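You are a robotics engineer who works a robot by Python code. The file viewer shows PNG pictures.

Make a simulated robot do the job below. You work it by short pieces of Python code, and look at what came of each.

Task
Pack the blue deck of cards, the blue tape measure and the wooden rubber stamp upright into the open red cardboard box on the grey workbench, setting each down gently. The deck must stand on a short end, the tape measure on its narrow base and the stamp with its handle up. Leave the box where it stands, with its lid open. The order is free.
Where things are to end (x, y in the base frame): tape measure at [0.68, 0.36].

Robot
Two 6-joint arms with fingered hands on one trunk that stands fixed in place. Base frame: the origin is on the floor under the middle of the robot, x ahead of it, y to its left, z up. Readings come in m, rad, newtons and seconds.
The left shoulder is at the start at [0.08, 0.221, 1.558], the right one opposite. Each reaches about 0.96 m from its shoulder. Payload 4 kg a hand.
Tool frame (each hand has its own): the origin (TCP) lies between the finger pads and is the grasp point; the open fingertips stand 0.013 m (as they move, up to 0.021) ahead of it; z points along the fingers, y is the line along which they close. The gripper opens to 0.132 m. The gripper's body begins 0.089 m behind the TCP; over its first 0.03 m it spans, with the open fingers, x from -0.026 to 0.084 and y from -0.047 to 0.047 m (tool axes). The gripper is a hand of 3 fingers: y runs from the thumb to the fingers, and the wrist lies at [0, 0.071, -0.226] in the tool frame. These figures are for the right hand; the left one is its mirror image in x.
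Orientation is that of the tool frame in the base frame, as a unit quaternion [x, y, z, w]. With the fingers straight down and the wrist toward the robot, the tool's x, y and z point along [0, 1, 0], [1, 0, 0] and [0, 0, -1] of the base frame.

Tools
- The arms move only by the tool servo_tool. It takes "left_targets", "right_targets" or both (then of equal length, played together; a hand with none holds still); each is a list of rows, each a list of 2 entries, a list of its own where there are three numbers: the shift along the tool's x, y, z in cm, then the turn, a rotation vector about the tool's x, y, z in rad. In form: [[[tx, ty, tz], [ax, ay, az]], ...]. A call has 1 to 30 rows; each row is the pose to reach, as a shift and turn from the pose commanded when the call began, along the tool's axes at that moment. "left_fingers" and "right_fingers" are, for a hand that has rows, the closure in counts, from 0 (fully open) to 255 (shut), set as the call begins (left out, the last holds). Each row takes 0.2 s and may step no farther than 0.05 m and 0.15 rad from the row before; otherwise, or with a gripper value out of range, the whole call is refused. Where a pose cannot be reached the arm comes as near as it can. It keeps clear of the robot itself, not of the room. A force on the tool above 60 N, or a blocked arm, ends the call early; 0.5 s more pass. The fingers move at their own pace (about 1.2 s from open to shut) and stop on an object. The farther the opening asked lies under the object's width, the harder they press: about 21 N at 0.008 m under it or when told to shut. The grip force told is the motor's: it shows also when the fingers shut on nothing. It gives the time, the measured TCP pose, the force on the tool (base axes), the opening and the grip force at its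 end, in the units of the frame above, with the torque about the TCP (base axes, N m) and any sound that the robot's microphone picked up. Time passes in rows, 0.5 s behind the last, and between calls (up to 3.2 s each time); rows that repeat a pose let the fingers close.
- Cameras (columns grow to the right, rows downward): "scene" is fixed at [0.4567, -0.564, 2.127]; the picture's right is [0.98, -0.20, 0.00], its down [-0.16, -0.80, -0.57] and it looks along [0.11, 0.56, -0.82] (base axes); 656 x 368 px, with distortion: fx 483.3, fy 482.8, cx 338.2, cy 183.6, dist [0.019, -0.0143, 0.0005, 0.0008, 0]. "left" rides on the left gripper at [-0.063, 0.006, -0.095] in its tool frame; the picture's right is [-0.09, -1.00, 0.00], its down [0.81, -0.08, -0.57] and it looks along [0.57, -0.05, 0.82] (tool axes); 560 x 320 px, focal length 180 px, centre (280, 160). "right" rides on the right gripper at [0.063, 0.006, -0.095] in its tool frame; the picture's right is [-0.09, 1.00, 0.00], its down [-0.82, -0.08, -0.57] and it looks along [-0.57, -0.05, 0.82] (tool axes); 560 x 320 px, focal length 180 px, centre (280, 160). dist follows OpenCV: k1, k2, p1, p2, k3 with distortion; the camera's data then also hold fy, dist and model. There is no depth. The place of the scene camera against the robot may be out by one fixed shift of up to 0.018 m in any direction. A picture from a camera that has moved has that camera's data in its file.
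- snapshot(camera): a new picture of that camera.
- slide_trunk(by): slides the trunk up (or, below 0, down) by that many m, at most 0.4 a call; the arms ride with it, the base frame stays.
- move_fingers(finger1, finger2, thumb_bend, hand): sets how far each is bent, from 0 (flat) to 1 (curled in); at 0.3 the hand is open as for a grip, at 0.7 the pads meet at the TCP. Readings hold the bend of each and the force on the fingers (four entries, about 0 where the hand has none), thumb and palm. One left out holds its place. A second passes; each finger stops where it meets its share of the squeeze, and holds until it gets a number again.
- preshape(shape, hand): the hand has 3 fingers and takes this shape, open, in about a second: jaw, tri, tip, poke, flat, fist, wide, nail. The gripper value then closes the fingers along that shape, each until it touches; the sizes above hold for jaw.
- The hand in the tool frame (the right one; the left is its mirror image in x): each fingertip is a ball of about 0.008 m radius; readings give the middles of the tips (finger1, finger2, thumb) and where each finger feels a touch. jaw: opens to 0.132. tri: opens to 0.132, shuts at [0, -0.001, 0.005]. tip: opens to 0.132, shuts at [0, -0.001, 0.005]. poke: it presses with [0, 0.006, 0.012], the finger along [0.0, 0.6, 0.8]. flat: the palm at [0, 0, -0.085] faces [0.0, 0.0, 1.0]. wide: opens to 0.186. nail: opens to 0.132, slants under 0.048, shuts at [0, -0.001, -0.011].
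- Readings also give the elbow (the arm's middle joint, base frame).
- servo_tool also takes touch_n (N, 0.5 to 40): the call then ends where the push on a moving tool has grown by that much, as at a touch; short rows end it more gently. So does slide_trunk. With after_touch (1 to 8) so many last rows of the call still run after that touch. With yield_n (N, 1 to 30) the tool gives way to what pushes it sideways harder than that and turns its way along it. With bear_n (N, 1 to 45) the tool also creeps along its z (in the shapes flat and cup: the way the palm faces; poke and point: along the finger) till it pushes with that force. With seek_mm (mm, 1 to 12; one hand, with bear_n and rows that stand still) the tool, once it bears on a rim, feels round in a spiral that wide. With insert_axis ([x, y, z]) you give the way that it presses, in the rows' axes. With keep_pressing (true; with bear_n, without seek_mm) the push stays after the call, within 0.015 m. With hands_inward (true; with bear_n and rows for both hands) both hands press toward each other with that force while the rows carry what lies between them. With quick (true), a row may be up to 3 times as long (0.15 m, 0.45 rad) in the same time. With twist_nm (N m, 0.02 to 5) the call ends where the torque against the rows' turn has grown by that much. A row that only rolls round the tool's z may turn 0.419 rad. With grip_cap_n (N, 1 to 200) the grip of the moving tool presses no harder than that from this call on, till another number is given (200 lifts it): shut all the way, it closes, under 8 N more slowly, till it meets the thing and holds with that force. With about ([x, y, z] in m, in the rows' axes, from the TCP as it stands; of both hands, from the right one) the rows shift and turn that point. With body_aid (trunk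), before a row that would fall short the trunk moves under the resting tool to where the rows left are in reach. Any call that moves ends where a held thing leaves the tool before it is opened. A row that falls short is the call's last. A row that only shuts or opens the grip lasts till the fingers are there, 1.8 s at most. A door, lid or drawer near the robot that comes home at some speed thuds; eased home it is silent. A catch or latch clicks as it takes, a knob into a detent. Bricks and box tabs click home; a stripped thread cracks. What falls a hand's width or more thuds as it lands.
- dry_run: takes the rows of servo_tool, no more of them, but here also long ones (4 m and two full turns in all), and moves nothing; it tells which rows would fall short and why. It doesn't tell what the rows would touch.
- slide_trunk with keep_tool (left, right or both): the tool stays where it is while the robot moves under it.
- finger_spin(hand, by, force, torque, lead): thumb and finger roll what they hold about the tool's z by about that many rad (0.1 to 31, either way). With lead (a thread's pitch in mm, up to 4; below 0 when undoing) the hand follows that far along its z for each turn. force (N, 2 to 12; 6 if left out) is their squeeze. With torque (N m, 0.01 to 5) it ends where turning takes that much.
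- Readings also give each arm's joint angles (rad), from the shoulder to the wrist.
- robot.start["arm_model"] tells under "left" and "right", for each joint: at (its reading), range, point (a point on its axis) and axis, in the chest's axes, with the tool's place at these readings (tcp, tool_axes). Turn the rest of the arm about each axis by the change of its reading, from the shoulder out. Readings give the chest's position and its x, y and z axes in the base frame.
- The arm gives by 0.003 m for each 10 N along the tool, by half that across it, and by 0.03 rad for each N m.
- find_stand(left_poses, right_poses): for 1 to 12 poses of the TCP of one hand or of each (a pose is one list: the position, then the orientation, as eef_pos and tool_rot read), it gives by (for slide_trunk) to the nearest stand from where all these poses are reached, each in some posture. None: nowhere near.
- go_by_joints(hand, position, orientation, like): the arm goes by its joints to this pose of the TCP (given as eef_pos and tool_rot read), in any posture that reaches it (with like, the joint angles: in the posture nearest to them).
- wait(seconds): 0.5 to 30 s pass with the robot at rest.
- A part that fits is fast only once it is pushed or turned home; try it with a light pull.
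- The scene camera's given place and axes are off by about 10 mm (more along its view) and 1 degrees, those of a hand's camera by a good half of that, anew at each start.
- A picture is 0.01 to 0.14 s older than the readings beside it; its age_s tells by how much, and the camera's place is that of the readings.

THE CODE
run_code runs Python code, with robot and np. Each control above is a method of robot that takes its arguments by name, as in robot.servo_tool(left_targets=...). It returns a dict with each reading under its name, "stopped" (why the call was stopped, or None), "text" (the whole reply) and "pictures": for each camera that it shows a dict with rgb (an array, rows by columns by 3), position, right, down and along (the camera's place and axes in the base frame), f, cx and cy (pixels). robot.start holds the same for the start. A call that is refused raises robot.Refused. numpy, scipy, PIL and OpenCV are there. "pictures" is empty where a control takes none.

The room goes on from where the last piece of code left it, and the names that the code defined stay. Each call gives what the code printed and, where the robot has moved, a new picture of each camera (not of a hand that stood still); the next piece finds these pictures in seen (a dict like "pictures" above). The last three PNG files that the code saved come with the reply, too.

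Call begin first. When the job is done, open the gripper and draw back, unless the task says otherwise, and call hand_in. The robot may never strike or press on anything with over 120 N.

Request:
begin()

```text
The code runs in /workdir/runs/start0.
time: 0.0
left_eef_pos: [0.2483, 0.6117, 0.9407]
left_tool_rot: [0.707, 0.707, -0.001, -0.001]
left_force: [-0.6, -0.8, 0.7]
left_torque: [-0.01, -0.01, 0.03]
left_gripper_width: 0.1319
left_finger_force: 0.1
left_shape: jaw
left_bend: [0.3, 0.3, 0.3]
left_finger forces: [0.1, 0.0, 0.0, 0.1, 0.0, 0.1]
left_fingertips: [[-0.0123, 0.0734, 0.0056], [0.0117, 0.074, 0.0043], [-0.0002, -0.0757, 0.0037]]
left_joint angles: [1.026, 0.204, 0.0, 1.386, -0.625, -1.927, -1.148]
left_elbow: [0.1389, 0.3209, 1.2005]
right_eef_pos: [0.5992, -0.2208, 0.9425]
right_tool_rot: [0.708, 0.707, -0.001, 0.0]
right_force: [-1.1, -0.7, -0.4]
right_torque: [-0.02, -0.01, -0.03]
right_gripper_width: 0.1321
right_finger_force: 0.2
right_shape: jaw
right_bend: [0.3, 0.3, 0.3]
right_finger forces: [0.0, 0.0, 0.0, 0.0, 0.0, 0.0]
right_fingertips: [[0.0123, 0.0732, 0.0045], [-0.0116, 0.0738, 0.0054], [0.0004, -0.0747, 0.0044]]
right_joint angles: [0.0, 0.684, 0.0, 0.637, 0.0, -2.018, 0.0]
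right_elbow: [0.3454, -0.222, 1.2907]
trunk travel left (down, up): [-0.811, 0.029]
chest position: [0.0038, 0.0014, 1.5584]
chest axes: [[1.0, 0.0, -0.0025], [0.0, 1.0, -0.0009], [0.0025, 0.0009, 1.0]]
at 0 s; pictures: scene, right, left
```

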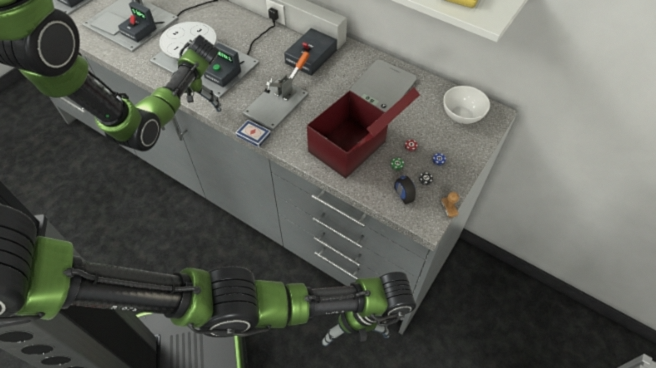

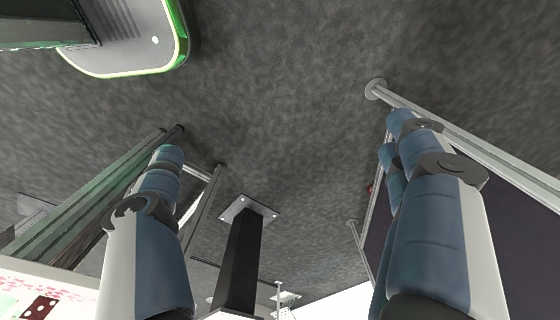

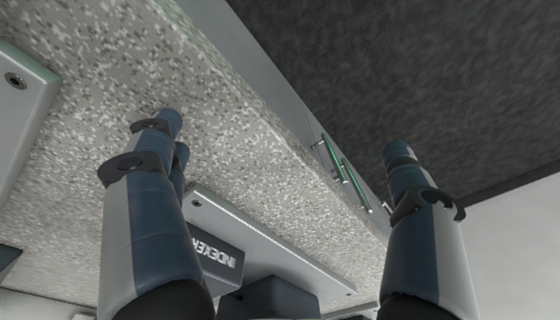

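```python
from PIL import Image
import cv2, json
st=robot.start
print([k for k in st.keys()])
for c,p in st['pictures'].items():
    print(c,{k:(v if k!='rgb' else v.shape) for k,v in p.items()})
print(st['arm_model'])
im=st['pictures']['scene']['rgb']
Image.fromarray(im[30:260,210:530]).resize((1280,920),Image.BICUBIC).save('a.png')
```

```text
['stopped', 'text', 'time', 'left_eef_pos', 'left_tool_rot', 'left_force', 'left_torque', 'left_gripper_width', 'left_finger_force', 'left_shape', 'left_bend', 'left_finger forces', 'left_fingertips', 'left_joint angles', 'left_elbow', 'right_eef_pos', 'right_tool_rot', 'right_force', 'right_torque', 'right_gripper_width', 'right_finger_force', 'right_shape', 'right_bend', 'right_finger forces', 'right_fingertips', 'right_joint angles', 'right_elbow', 'trunk travel left (down, up)', 'chest position', 'chest axes', 'pictures', 'arm_model']
scene {'position': array([ 0.4567, -0.564 ,  2.127 ]), 'right': array([ 0.9799, -0.1993,  0.    ]), 'down': array([-0.1637, -0.8049, -0.5704]), 'along': array([ 0.1137,  0.559 , -0.8214]), 'f': 483.3, 'cx': 338.2, 'cy': 183.6, 'fy': 482.8, 'dist': array([ 0.019 , -0.0143,  0.0005,  0.0008,  0.    ]), 'model': 'radial', 'age_s': 0.031, 'rgb': (368, 656, 3)}
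right {'position': array([ 0.6048, -0.1564,  1.0387]), 'right': array([ 9.958e-01, -9.190e-02, -9.000e-04]), 'down': array([-0.0746, -0.8138,  0.5764]), 'along': array([-0.0537, -0.5739, -0.8171]), 'f': 179.8, 'cx': 280.0, 'cy': 160.0, 'age_s': 0.027, 'rgb': (320, 560, 3)}
left {'position': array([0.2537, 0.5486, 1.0352]), 'right': array([-0.9957, -0.0926,  0.0024]), 'down': array([-0.0744,  0.8154,  0.574 ]), 'along': array([-0.0551,  0.5713, -0.8188]), 'f': 179.8, 'cx': 280.0, 'cy': 160.0, 'age_s': 0.027, 'rgb': (320, 560, 3)}
{'left': {'at': [1.0259, 0.20455, 0.0, 1.38632, -0.62535, -1.92615, -1.14808], 'range': [[-1.8675, 1.8675], [-1.15192, 2.16421], [0.0, 0.0], [0.03491, 2.56563], [-2.86234, 2.86234], [-2.00713, 2.00713], [-3.00197, 3.00197]], 'point': [[0.0759, 0.2193, 0.1041], [0.0761, 0.2194, 0.0005], [0.0882, 0.2391, -0.1096], [0.1357, 0.3167, -0.3587], [0.1929, 0.4109, -0.3942], [0.3135, 0.6097, -0.3891], [0.2687, 0.6098, -0.4429]], 'axis': [[-0.0025, -0.0009, 1.0], [0.8552, -0.5184, 0.0017], [0.0, 0.0, 0.0], [0.8552, -0.5184, 0.0017], [-0.5182, -0.855, -0.0221], [0.7009, -0.4097, -0.5838], [0.6398, -0.0007, 0.7686]], 'slides': [False, False, False, False, False, False, False], 'tcp': [0.2436, 0.61, -0.615], 'tool_axes': [[0.0, 1.0, 0.0009], [1.0, 0.0, 0.0039], [0.0039, 0.0009, -1.0]]}, 'right': {'at': [0.0, 0.68347, 0.0, 0.63687, 0.0, -2.01725, 0.0], 'range': [[-1.8675, 1.8675], [-1.15192, 2.16421], [0.0, 0.0], [0.03491, 2.56563], [-2.86234, 2.86234], [-2.00713, 2.00713], [-3.00197, 3.00197]], 'point': [[0.0759, -0.2223, 0.1037], [0.0761, -0.2222, 0.0001], [0.1474, -0.2222, -0.0869], [0.343, -0.222, -0.266], [0.4398, -0.2219, -0.3297], [0.6652, -0.2219, -0.3868], [0.6204, -0.2218, -0.4405]], 'axis': [[0.0025, 0.0009, -1.0], [0.0, -1.0, -0.0009], [0.0, 0.0, 0.0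], [0.0, -1.0, -0.0009], [0.9694, 0.0002, -0.2454], [0.0, -1.0, -0.0008], [-0.6399, 0.0006, -0.7684]], 'slides': [False, False, False, False, False, False, False], 'tcp': [0.5954, -0.2217, -0.6126], 'tool_axes': [[0.0, 1.0, 0.0008], [1.0, 0.0, 0.0037], [0.0037, 0.0008, -1.0]]}}
at 0 s; pictures: a.png
```

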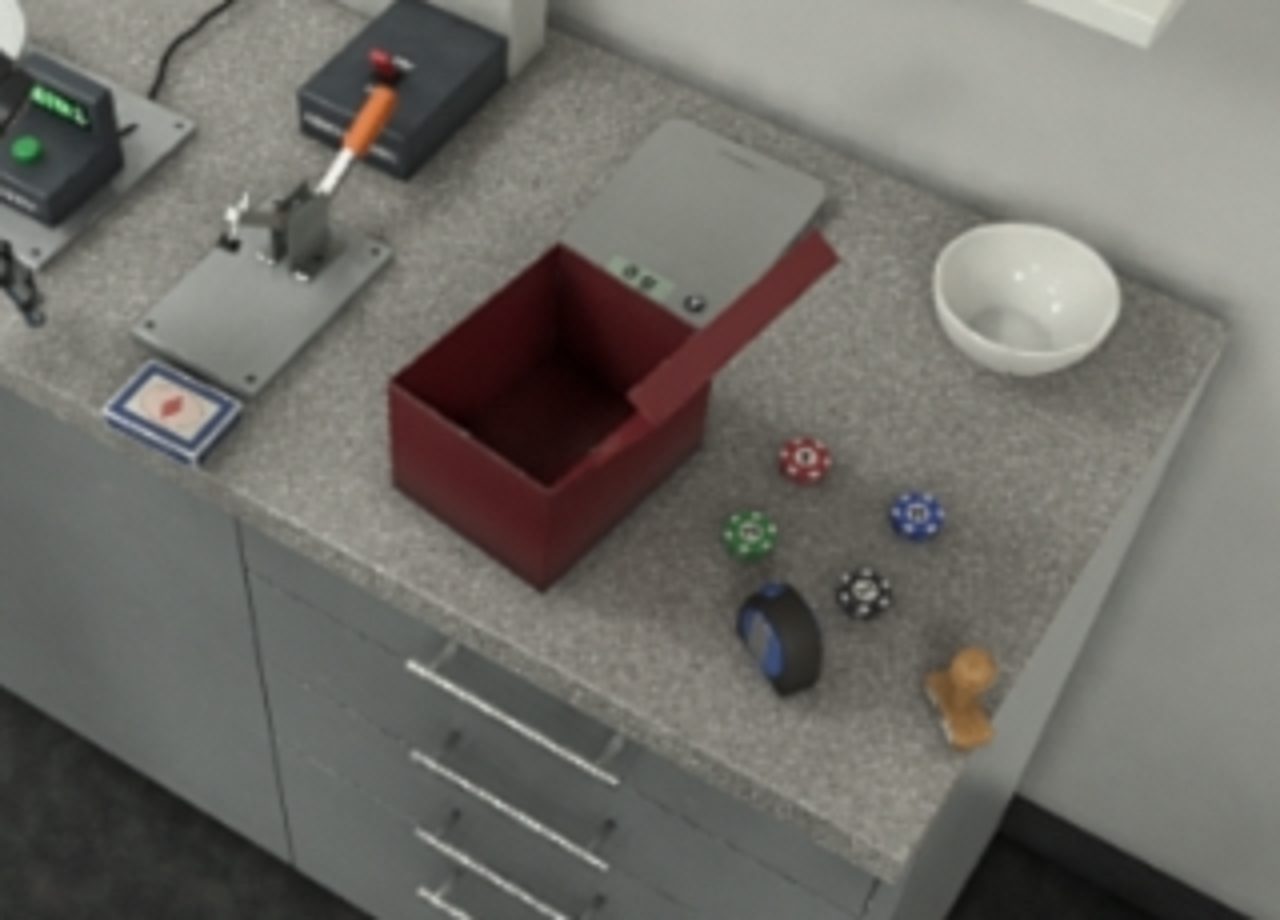

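```python
from scipy.spatial.transform import Rotation as Rot
np.set_printoptions(precision=4,suppress=True)
def ray(p,u,v):
    if 'dist' in p and p['dist'] is not None:
        K=np.array([[p['f'],0,p['cx']],[0,p.get('fy',p['f']),p['cy']],[0,0,1]])
        x,y=cv2.undistortPoints(np.array([[[u,v]]],float),K,np.array(p['dist']))[0,0]
    else:
        x=(u-p['cx'])/p['f'];y=(v-p['cy'])/p['f']
    d=x*np.array(p['right'])+y*np.array(p['down'])+np.array(p['along'])
    return np.array(p['position']),d/np.linalg.norm(d)
def onz(p,u,v,z):
    o,d=ray(p,u,v);return o+d*(z-o[2])/d[2]
def proj(p,X):
    X=np.atleast_2d(X)-np.array(p['position'])
    c=np.stack([X@p['right'],X@p['down'],X@p['along']],1)
    if 'dist' in p and p['dist'] is not None:
        K=np.array([[p['f'],0,p['cx']],[0,p.get('fy',p['f']),p['cy']],[0,0,1]])
        return cv2.projectPoints(c,np.zeros(3),np.zeros(3),K,np.array(p['dist']))[0][:,0]
    return np.stack([p['cx']+p['f']*c[:,0]/c[:,2],p['cy']+p['f']*c[:,1]/c[:,2]],1)
def tri(obs):
    A=np.zeros((3,3));b=np.zeros(3);R=[]
    for p,u,v in obs:
        o,d=ray(p,u,v);M=np.eye(3)-np.outer(d,d);A+=M;b+=M@o;R.append((o,M))
    X=np.linalg.solve(A,b)
    return X,[round(float(np.linalg.norm(M@(X-o))),4) for o,M in R]
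def crop(p,x0,y0,x1,y1,s,name,grid=0,gamma=1):
    im=p['rgb'][y0:y1,x0:x1]
    if gamma!=1: im=(255*(im/255.)**gamma).astype(np.uint8)
    im=cv2.resize(im,None,fx=s,fy=s,interpolation=cv2.INTER_CUBIC)
    if grid:
        for x in range((x0//grid+1)*grid,x1,grid):
            X=int((x-x0+.5)*s);cv2.line(im,(X,0),(X,8),(255,255,0),1);cv2.putText(im,str(x),(X-12,20),0,0.4,(255,255,0),1)
        for y in range((y0//grid+1)*grid,y1,grid):
            Y=int((y-y0+.5)*s);cv2.line(im,(0,Y),(8,Y),(255,255,0),1);cv2.putText(im,str(y),(10,Y+4),0,0.4,(255,255,0),1)
    Image.fromarray(im).save(name)
S0=st['pictures']['scene'];L0=st['pictures']['left']
def sc(X,Y): return (210+(X+.5)/4-.5,30+(Y+.5)/4-.5)
print(tri([(S0,*sc(150,324)),(L0,15,80)]))
print(tri([(S0,*sc(37,252)),(L0,197,203)]))
for z in (0.8,0.85,0.9):
    print(z)
    for n,q in dict(boxFL=(393,484),boxFR=(543,590),boxBR=(703,445),deck=(172,408),tape=(780,665),stamp=(960,715),corner=(903,860),edge=(0,365),back=(1225,320)).items():
        print(n,onz(S0,*sc(*q),z))
crop(S0,0,0,330,184,4,'a.png',20)
```

```text
(array([0.3809, 0.5825, 0.9455]), [0.0058, 0.0058])
(array([0.3006, 0.6589, 0.9594]), [0.0133, 0.0133])
0.8
boxFL [0.5642 0.4985 0.8   ]
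boxFR [0.6694 0.3604 0.8   ]
boxBR [0.8419 0.4873 0.8   ]
deck [0.3831 0.6249 0.8   ]
tape [0.8443 0.2475 0.8   ]
stamp [0.9729 0.1722 0.8   ]
corner [0.8871 0.056  0.8   ]
edge [0.2338 0.7082 0.8   ]
back [1.3563 0.5367 0.8   ]
0.85
boxFL [0.5602 0.4585 0.85  ]
boxFR [0.6614 0.3255 0.85  ]
boxBR [0.8274 0.4477 0.85  ]
deck [0.3859 0.5801 0.85  ]
tape [0.8297 0.2169 0.85  ]
stamp [0.9534 0.1445 0.85  ]
corner [0.8708 0.0327 0.85  ]
edge [0.2422 0.6603 0.85  ]
back [1.3224 0.4952 0.85  ]
0.9
boxFL [0.5561 0.4184 0.9   ]
boxFR [0.6534 0.2907 0.9   ]
boxBR [0.8129 0.4081 0.9   ]
deck [0.3887 0.5353 0.9   ]
tape [0.815  0.1864 0.9   ]
stamp [0.934  0.1167 0.9   ]
corner [0.8546 0.0093 0.9   ]
edge [0.2506 0.6123 0.9   ]
back [1.2885 0.4537 0.9   ]
at 0 s; pictures: a.png
```

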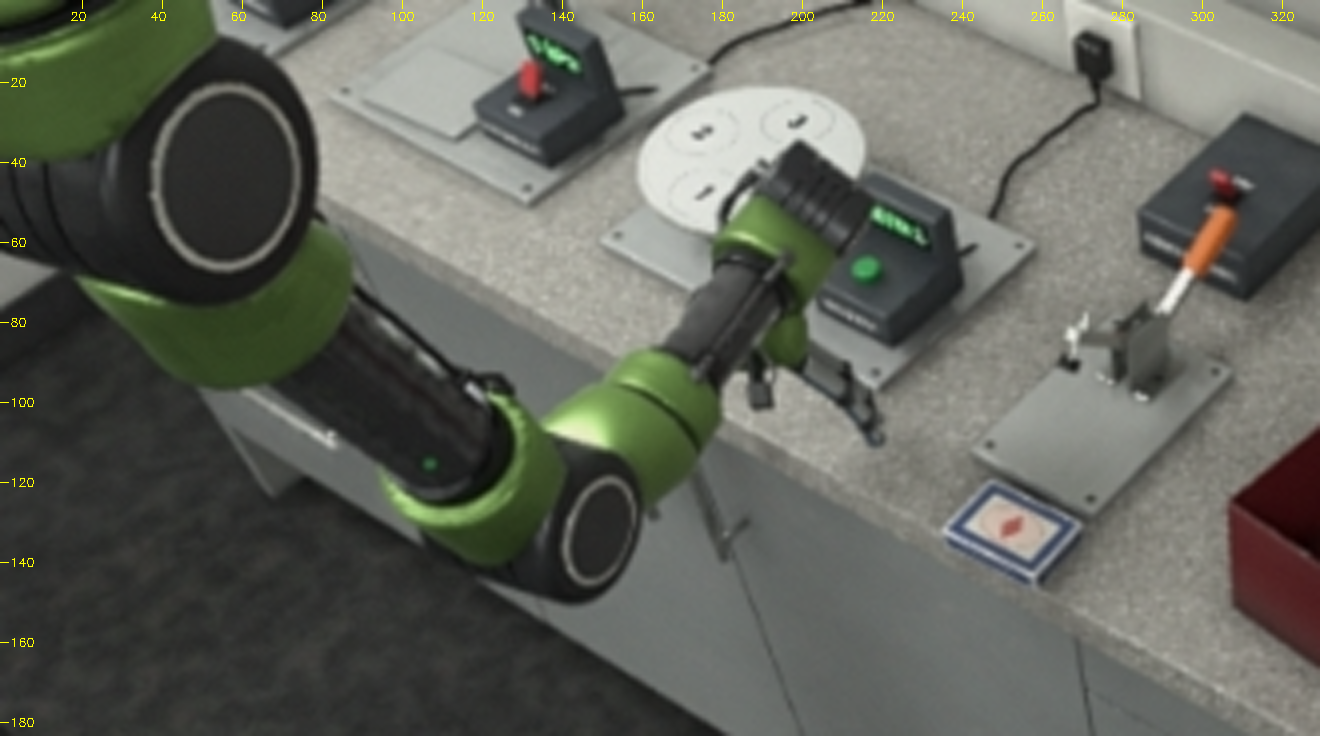

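```python
from scipy.optimize import least_squares
AM=st['arm_model']
state=dict(st)
def upd(r):
    for k,v in r.items():
        if k not in('pictures',): state[k]=v
    return r
def pose(h):
    return np.array(state[h+'_eef_pos'],float),Rot.from_quat(state[h+'_tool_rot']).as_matrix()
def fk(h,q,chest=None,pts=False):
    m=AM[h];R=np.eye(3);t=np.zeros(3);P=[]
    for i in range(7):
        a=np.array(m['axis'][i]);p=np.array(m['point'][i])
        P.append(R@p+t)
        if np.linalg.norm(a)<.5: continue
        Ri=Rot.from_rotvec(a/np.linalg.norm(a)*(q[i]-m['at'][i])).as_matrix()
        t=t+R@(p-Ri@p);R=R@Ri
    C=np.array(state['chest axes']).T;c=np.array(state['chest position']) if chest is None else np.array(chest)
    pos=C@(R@np.array(m['tcp'])+t)+c;Rt=C@R@np.array(m['tool_axes']).T
    if pts: return pos,Rt,[C@x+c for x in P]
    return pos,Rt
IDX=[0,1,3,4,5,6]
def ik(h,p,R,q0=None,chest=None):
    q0=np.array(state[h+'_joint angles'] if q0 is None else q0,float)
    rg=np.array(AM[h]['range'])[IDX]
    def f(x):
        q=np.zeros(7);q[IDX]=x;pp,RR=fk(h,q,chest)
        return np.r_[pp-p,0.3*Rot.from_matrix(RR@R.T).as_rotvec()]
    s=least_squares(f,np.clip(q0[IDX],rg[:,0]+1e-4,rg[:,1]-1e-4),bounds=(rg[:,0],rg[:,1]))
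    q=np.zeros(7);q[IDX]=s.x
    return q,float(np.linalg.norm(s.fun))
def ikall(h,p,R,chest=None,n=14):
    rg=np.array(AM[h]['range']);out=[];rs=np.random.RandomState(0)
    for i in range(n):
        q,e=ik(h,p,R,rg[:,0]+(rg[:,1]-rg[:,0])*rs.rand(7),chest)
        if e<2e-3 and all(np.abs(q-o).max()>.05 for o in out): out.append(q)
    return out
def Rdown(yaw):
    # fingers down, tool y heading = yaw (deg)
    a=np.radians(yaw);y=np.array([np.cos(a),np.sin(a),0]);z=np.array([0,0,-1.]);return np.stack([np.cross(y,z),y,z],1)
def rot(ax,deg): 
    ax=np.array(ax,float);return Rot.from_rotvec(ax/np.linalg.norm(ax)*np.radians(deg)).as_matrix()
def path(p0,R0,p1,R1,ds=0.03,da=0.1):
    rv=Rot.from_matrix(R1@R0.T).as_rotvec()
    n=max(1,int(np.ceil(max(np.linalg.norm(p1-p0)/ds,np.linalg.norm(rv)/da)-1e-6)))
    return [(p0+(p1-p0)*k/n,Rot.from_rotvec(rv*k/n).as_matrix()@R0) for k in range(1,n+1)]
def rows_of(h,P):
    p0,R0=pose(h)
    return [[(R0.T@(p-p0)*100).tolist(),Rot.from_matrix(R0.T@R).as_rotvec().tolist()] for p,R in P]
def brief(h,r=None):
    p,R=pose(h)
    print(h,'t',state['time'],'p',p,'y',R[:,1].round(3),'z',R[:,2].round(3),'F',state[h+'_force'],'w',state[h+'_gripper_width'],'gf',state[h+'_finger_force'],'q',state[h+'_joint angles'],'stop',state.get('stopped'))
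    if r is not None:
        for l in r['text'].split('\n'):
            if any(w in l.lower() for w in('sound','heard','short','thud','click','microphone')): print('  >>',l)
def check(h,P,q=None,chest=None,verbose=False):
    q=np.array(state[h+'_joint angles'] if q is None else q);worst=0;jump=0
    for p,R in P:
        q2,e=ik(h,p,R,q,chest);worst=max(worst,e);jump=max(jump,np.abs(q2-q).max());q=q2
        if verbose: print(p,q.round(2),round(e,4))
    return q,round(worst,4),round(jump,3)
def move(h,p=None,R=None,ds=0.03,da=0.1,fingers=None,hold=0,quiet=False,**kw):
    p0,R0=pose(h)
    p=p0 if p is None else np.array(p,float);R=R0 if R is None else R
    P=path(p0,R0,p,R,ds,da)+[(p,R)]*hold
    while P:
        a={h+'_targets':rows_of(h,P[:30])};P=P[30:]
        if fingers is not None: a[h+'_fingers']=int(fingers)
        r=upd(robot.servo_tool(**a,**kw))
        if r['stopped']: break
    if not quiet or r['stopped']: brief(h,r)
    return r
for h in('left','right'):
    print(fk(h,state[h+'_joint angles']),pose(h))
for yaw in range(-180,180,30):
    print(yaw,[q.round(2) for q in ikall('left',np.array([0.39,0.57,1.05]),Rdown(yaw),n=8)])
```

```text
(array([0.2456, 0.6103, 0.9419]), array([[-0.0006,  1.    ,  0.0009],
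       [ 1.    ,  0.0007, -0.0015],
       [-0.0015,  0.0009, -1.    ]])) (array([0.2483, 0.6117, 0.9407]), array([[ 0.    ,  1.    , -0.0028],
       [ 1.    ,  0.    ,  0.    ],
       [ 0.    , -0.0028, -1.    ]]))
(array([ 0.5979, -0.2209,  0.9449]), array([[ 0.    ,  1.    ,  0.0011],
       [ 1.    ,  0.    , -0.0001],
       [-0.0001,  0.0011, -1.    ]])) (array([ 0.5992, -0.2208,  0.9425]), array([[ 0.0014,  1.    , -0.0014],
       [ 1.    , -0.0014, -0.0014],
       [-0.0014, -0.0014, -1.    ]]))
-180 [array([ 0.97,  0.14,  0.  ,  1.79, -2.58,  1.5 , -0.89]), array([ 0.97,  0.14,  0.  ,  1.79,  0.56, -1.5 ,  2.25])]
-150 [array([ 0.9 ,  0.08,  0.  ,  1.86,  0.25, -1.29,  2.78])]
-120 [array([ 0.81,  0.07,  0.  ,  1.87, -0.16, -1.26, -2.91])]
-90 [array([0.73, 0.12, 0.  , 1.81, 2.64, 1.44, 0.78]), array([ 0.73,  0.12,  0.  ,  1.81, -0.5 , -1.44, -2.36])]
-60 [array([0.69, 0.21, 0.  , 1.7 , 2.45, 1.72, 1.23]), array([ 0.69,  0.21,  0.  ,  1.7 , -0.7 , -1.72, -1.92])]
-30 []
0 []
30 []
60 []
90 []
120 []
150 [array([ 1.  ,  0.23,  0.  ,  1.67, -2.42,  1.79, -1.32]), array([ 1.  ,  0.23,  0.  ,  1.67,  0.72, -1.79,  1.82])]
at 0 s; pictures: none, as the robot has not moved
```

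```python
p0,R0=pose('left')
P=path(p0,R0,np.array([0.25,0.56,1.0]),Rdown(-15))
P+=path(*P[-1],np.array([0.30,0.50,1.08]),Rdown(-60))
print(check('left',P,verbose=True))
print(robot.dry_run(left_targets=rows_of('left',P))['text'])
```

```text
[0.2489 0.5945 0.9605] [ 0.99  0.15  0.    1.51 -0.66 -1.95 -1.24] 0.0
[0.2494 0.5772 0.9802] [ 0.96  0.1   0.    1.63 -0.69 -1.97 -1.33] 0.0
[0.25 0.56 1.  ] [ 0.93  0.05  0.    1.74 -0.71 -1.98 -1.43] 0.0
[0.2562 0.5525 1.01  ] [ 0.9   0.03  0.    1.8  -0.73 -1.97 -1.5 ] 0.0
[0.2625 0.545  1.02  ] [ 0.87  0.02  0.    1.85 -0.74 -1.95 -1.58] 0.0
[0.2687 0.5375 1.03  ] [ 0.84 -0.    0.    1.89 -0.74 -1.92 -1.66] 0.0
[0.275 0.53  1.04 ] [ 0.81 -0.02  0.    1.94 -0.74 -1.9  -1.73] 0.0
[0.2812 0.5225 1.05  ] [ 0.79 -0.03  0.    1.99 -0.74 -1.88 -1.8 ] 0.0
[0.2875 0.515  1.06  ] [ 0.76 -0.04  0.    2.03 -0.73 -1.86 -1.87] 0.0
[0.2938 0.5075 1.07  ] [ 0.73 -0.05  0.    2.07 -0.72 -1.84 -1.95] 0.0
[0.3  0.5  1.08] [ 0.71 -0.06  0.    2.11 -0.71 -1.82 -2.02] 0.0
(array([ 0.7062, -0.0621,  0.    ,  2.1113, -0.7111, -1.8224, -2.0186]), 0.0, np.float64(0.123))
every row is in reach
left fingertips at the last pose, as now bent (base frame): [[0.325, 0.429, 1.076], [0.346, 0.441, 1.076], [0.261, 0.564, 1.077]]
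at 0 s; pictures: scene
```

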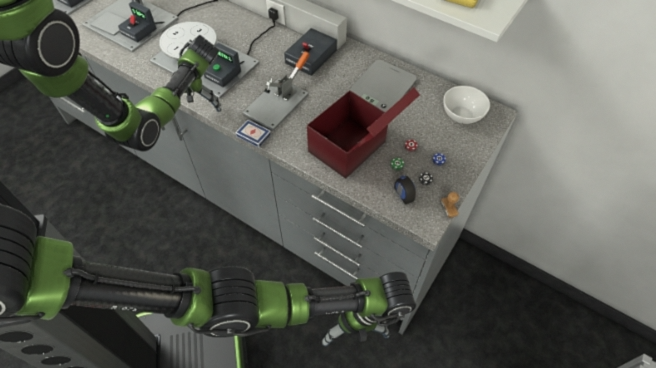

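```python
r=upd(robot.servo_tool(left_targets=rows_of('left',P)));brief('left',r);print(r['text']);print(list(r['pictures']))
```

```text
left t 3.5 p [0.2979 0.5003 1.0803] y [ 0.504 -0.864 -0.003] z [ 0.001  0.004 -1.   ] F [0.3, 0.2, 1.1] w 0.1319 gf 0.0 q [0.71, -0.07, 0.0, 2.124, -0.712, -1.82, -2.023] stop None
time: 3.5
left_eef_pos: [0.2979, 0.5003, 1.0803]
left_tool_rot: [0.965, 0.261, 0.001, -0.002]
left_force: [0.3, 0.2, 1.1]
left_torque: [0.03, -0.01, 0.0]
left_gripper_width: 0.1319
left_finger_force: 0.0
left_shape: jaw
left_bend: [0.3, 0.3, 0.3]
left_finger forces: [0.0, 0.0, 0.0, 0.0, 0.0, 0.0]
left_fingertips: [[-0.0123, 0.0734, 0.0056], [0.0117, 0.074, 0.0043], [-0.0002, -0.0757, 0.0037]]
left_joint angles: [0.71, -0.07, 0.0, 2.124, -0.712, -1.82, -2.023]
left_elbow: [0.0904, 0.2284, 1.1821]
right_eef_pos: [0.5996, -0.2212, 0.9425]
right_tool_rot: [0.708, 0.707, -0.001, 0.0]
right_force: [-0.5, 0.7, -0.4]
right_torque: [0.04, 0.0, 0.02]
right_gripper_width: 0.1321
right_finger_force: 0.1
right_shape: jaw
right_bend: [0.3, 0.3, 0.3]
right_finger forces: [0.0, 0.0, 0.0, 0.1, 0.1, 0.0]
right_fingertips: [[0.0123, 0.0732, 0.0045], [-0.0116, 0.0738, 0.0054], [0.0004, -0.0747, 0.0044]]
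right_joint angles: [0.0, 0.688, 0.0, 0.63, 0.0, -2.016, 0.0]
right_elbow: [0.3491, -0.2215, 1.2921]
left joints allow a turn about the tool's z of: [1.047, -0.175]
trunk travel left (down, up): [-0.811, 0.029]
chest position: [0.0037, 0.0002, 1.5575]
chest axes: [[1.0, 0.0, -0.0024], [0.0, 1.0, -0.0004], [0.0024, 0.0004, 1.0]]
[]
at 3 s; pictures: scene, left
```

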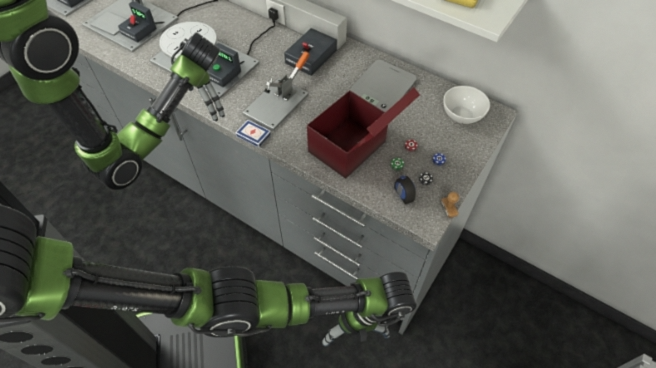

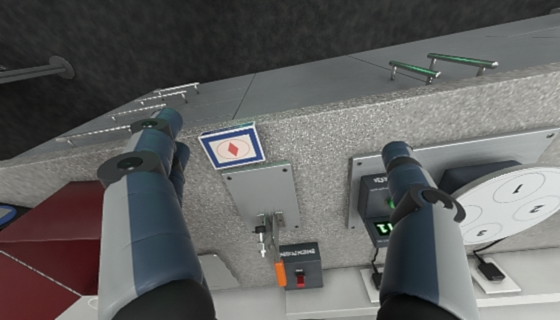

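```python
L1=seen['left'];S1=seen['scene']
crop(L1,180,100,380,240,6,'a.png',10)
crop(S1,225,80,315,155,12,'b.png',5)
crop(L0,0,40,380,320,3,'c.png',20)
```

```text
at 3 s; pictures: a.png, b.png, c.png
```

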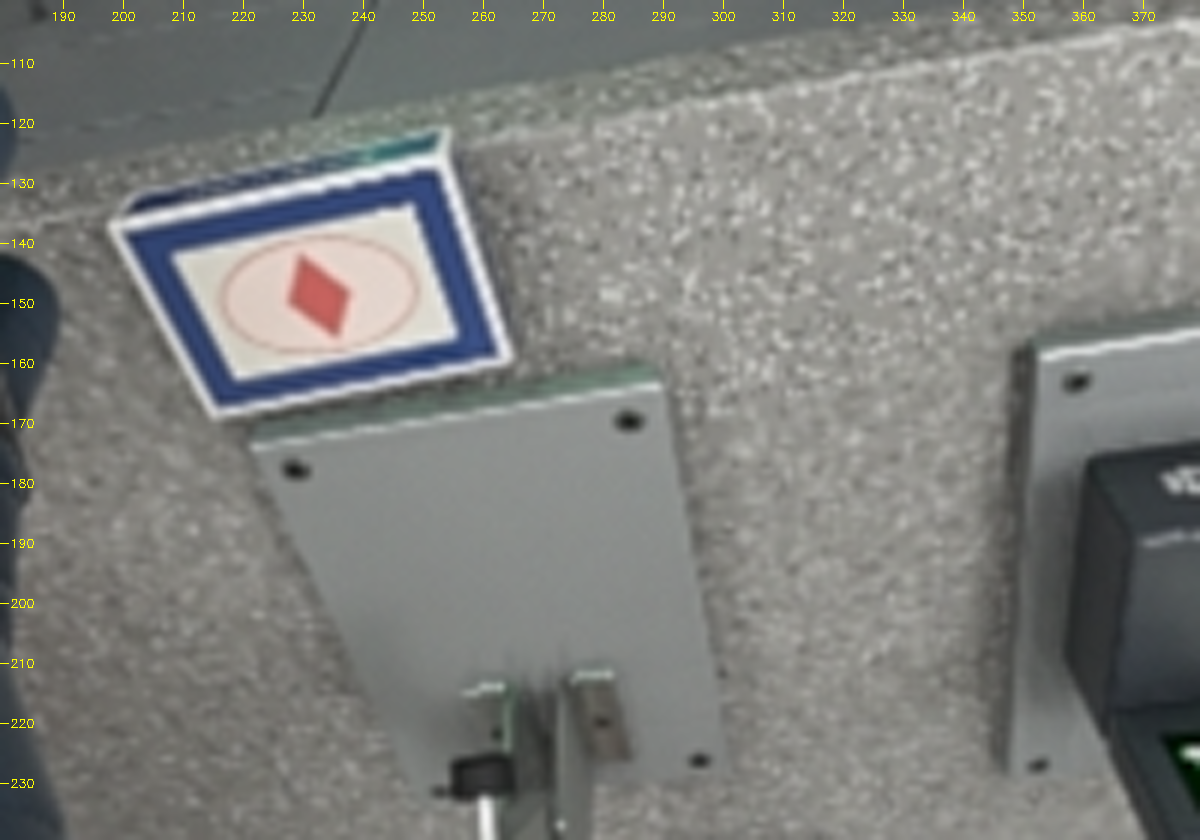

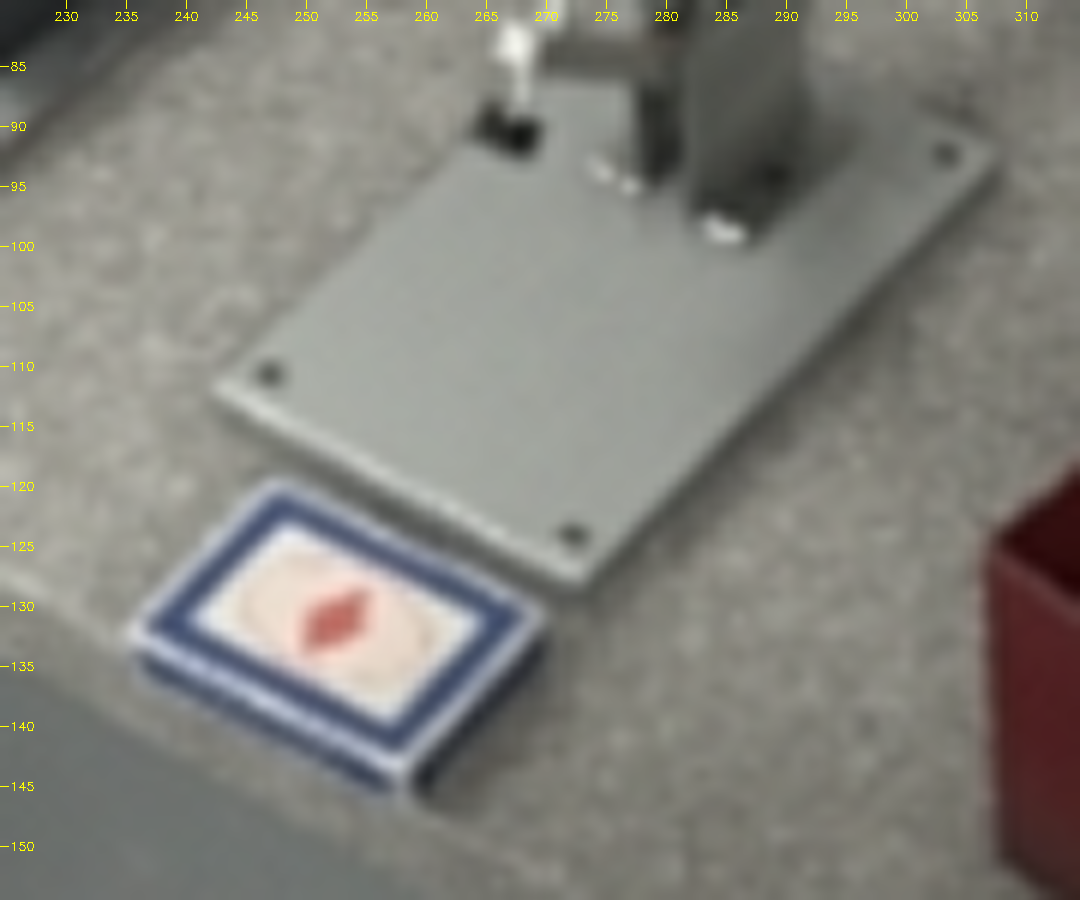

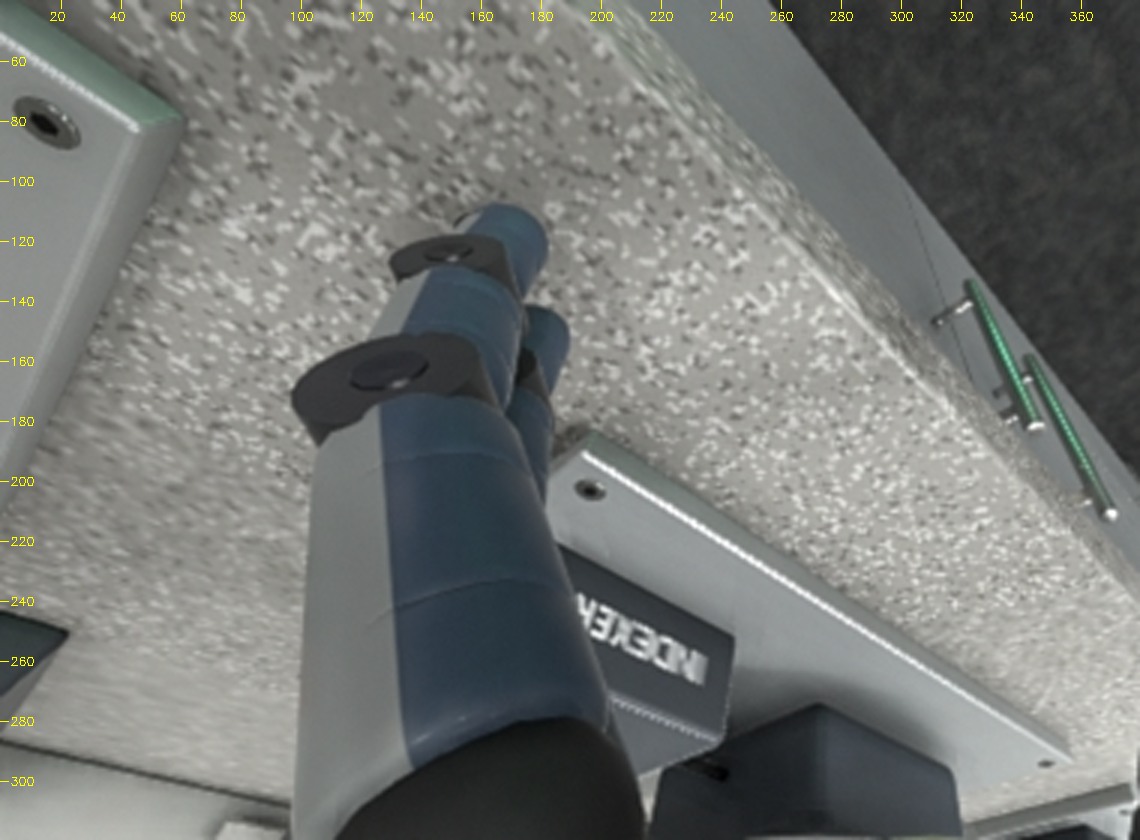

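```python
def cp(x0,y0,s): return lambda X,Y:(x0+(X+.5)/s-.5,y0+(Y+.5)/s-.5)
a=cp(180,100,6);b=cp(225,80,12);c=cp(0,40,3)
print('bolt1',tri([(L1,*a(629,421)),(L0,*c(46,123))]),tri([(L1,*a(629,421)),(S1,*b(269,374))]))
print('bolt2',tri([(L1,*a(296,470)),(S1,*b(572,536))]))
print('boltI',tri([(L1,*a(1076,382)),(L0,*c(590,490))]),tri([(L1,*a(1076,382)),(S0,*sc(37,252))]))
for n,A,B in (('FL',(444,160),(125,635)),('FR',(108,227),(402,780)),('BR',(214,418),(548,612)),('BL',(513,360),(280,478)),('c',(319,295),(337,622))):
    print(n,tri([(L1,*a(*A)),(S1,*b(*B))]))
```

```text
bolt1 (array([0.4027, 0.5845, 0.9243]), [0.0, 0.0]) (array([0.3816, 0.569 , 0.9626]), [0.0033, 0.0033])
bolt2 (array([0.456 , 0.5091, 0.9483]), [0.0016, 0.0016])
boltI (array([0.3177, 0.6822, 0.9229]), [0.0004, 0.0004]) (array([0.301 , 0.629 , 0.9956]), [0.0078, 0.0078])
FL (array([0.3401, 0.4896, 0.9638]), [0.0042, 0.0042])
FR (array([0.4054, 0.4367, 0.9508]), [0.0039, 0.0039])
BR (array([0.4471, 0.4819, 0.952 ]), [0.0002, 0.0002])
BL (array([0.3816, 0.5336, 0.9618]), [0.0014, 0.0014])
c (array([0.3925, 0.4858, 0.9575]), [0.001, 0.001])
at 3 s; pictures: none, as the robot has not moved
```

```python
VL=[L0,L1]
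def snap(h='left'):
    r=robot.snapshot(camera=h);p=r['pictures'][h];return p
def look(h,p,R,store):
    p0,R0=pose(h);P=path(p0,R0,np.array(p,float),R)
    q,w,j=check(h,P)
    if w>0.002 or j>0.5: print('not ok',q,w,j);return None
    move(h,p,R,hold=2);pic=snap(h);store.append(pic);return pic
look('left',[0.40,0.44,1.08],Rdown(-100),VL)
look('left',[0.47,0.38,1.17],Rdown(-90),VL)
Image.fromarray(np.vstack([v['rgb'] for v in VL[2:]])).resize((1120,640*len(VL[2:]))).save('a.png')
```

```text
left t 5.5 p [0.4006 0.4389 1.082 ] y [-0.179 -0.984  0.004] z [ 0.002 -0.004 -1.   ] F [0.3, -0.9, -0.2] w 0.1319 gf 0.2 q [0.456, -0.051, 0.0, 2.108, -0.541, -1.592, -2.347] stop None
left t 7.3 p [0.4703 0.3805 1.1696] y [ 0.004 -1.     0.   ] z [ 0.002  0.    -1.   ] F [0.5, -0.1, 0.0] w 0.1319 gf 0.1 q [0.225, 0.208, 0.0, 2.086, -0.752, -1.981, -2.213] stop None
at 7 s; pictures: scene, left, a.png
```

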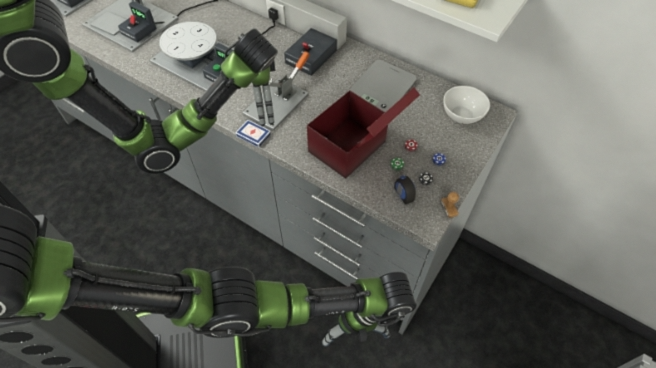

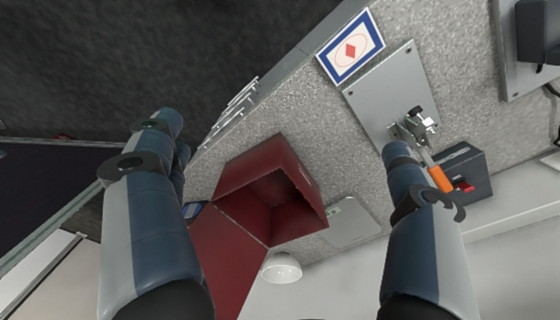

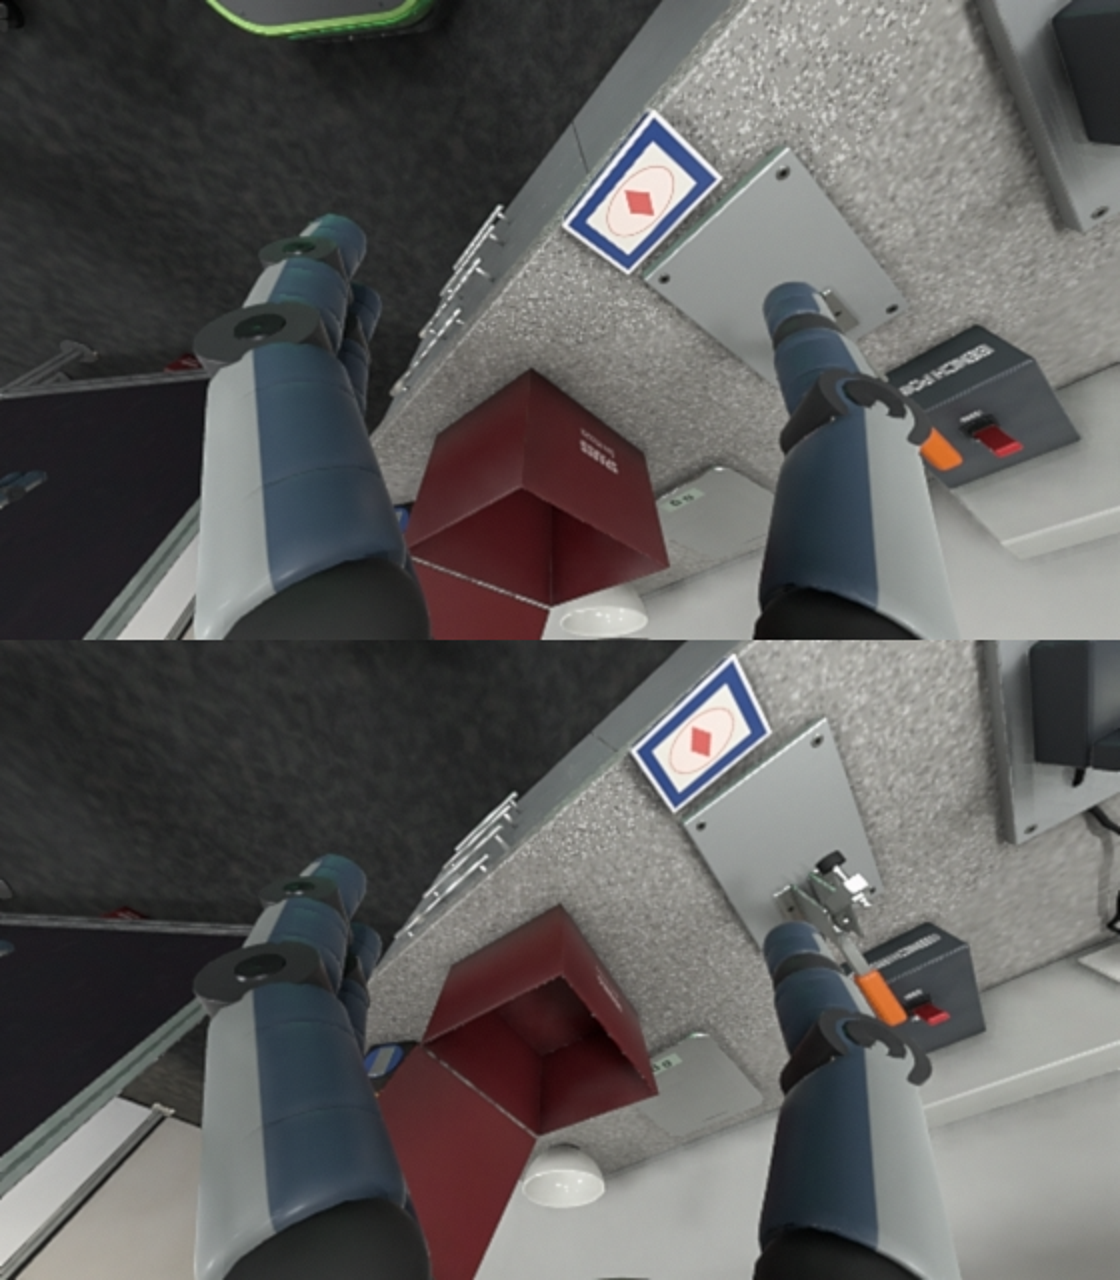

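```python
L2,L3=VL[2],VL[3]
crop(L2,190,40,470,320,4,'a.png',20,0.75)
crop(L3,170,0,450,300,4,'b.png',20,0.75)
crop(S0,295,70,425,190,8,'c.png',10,0.6)
```

```text
at 7 s; pictures: a.png, b.png, c.png
```

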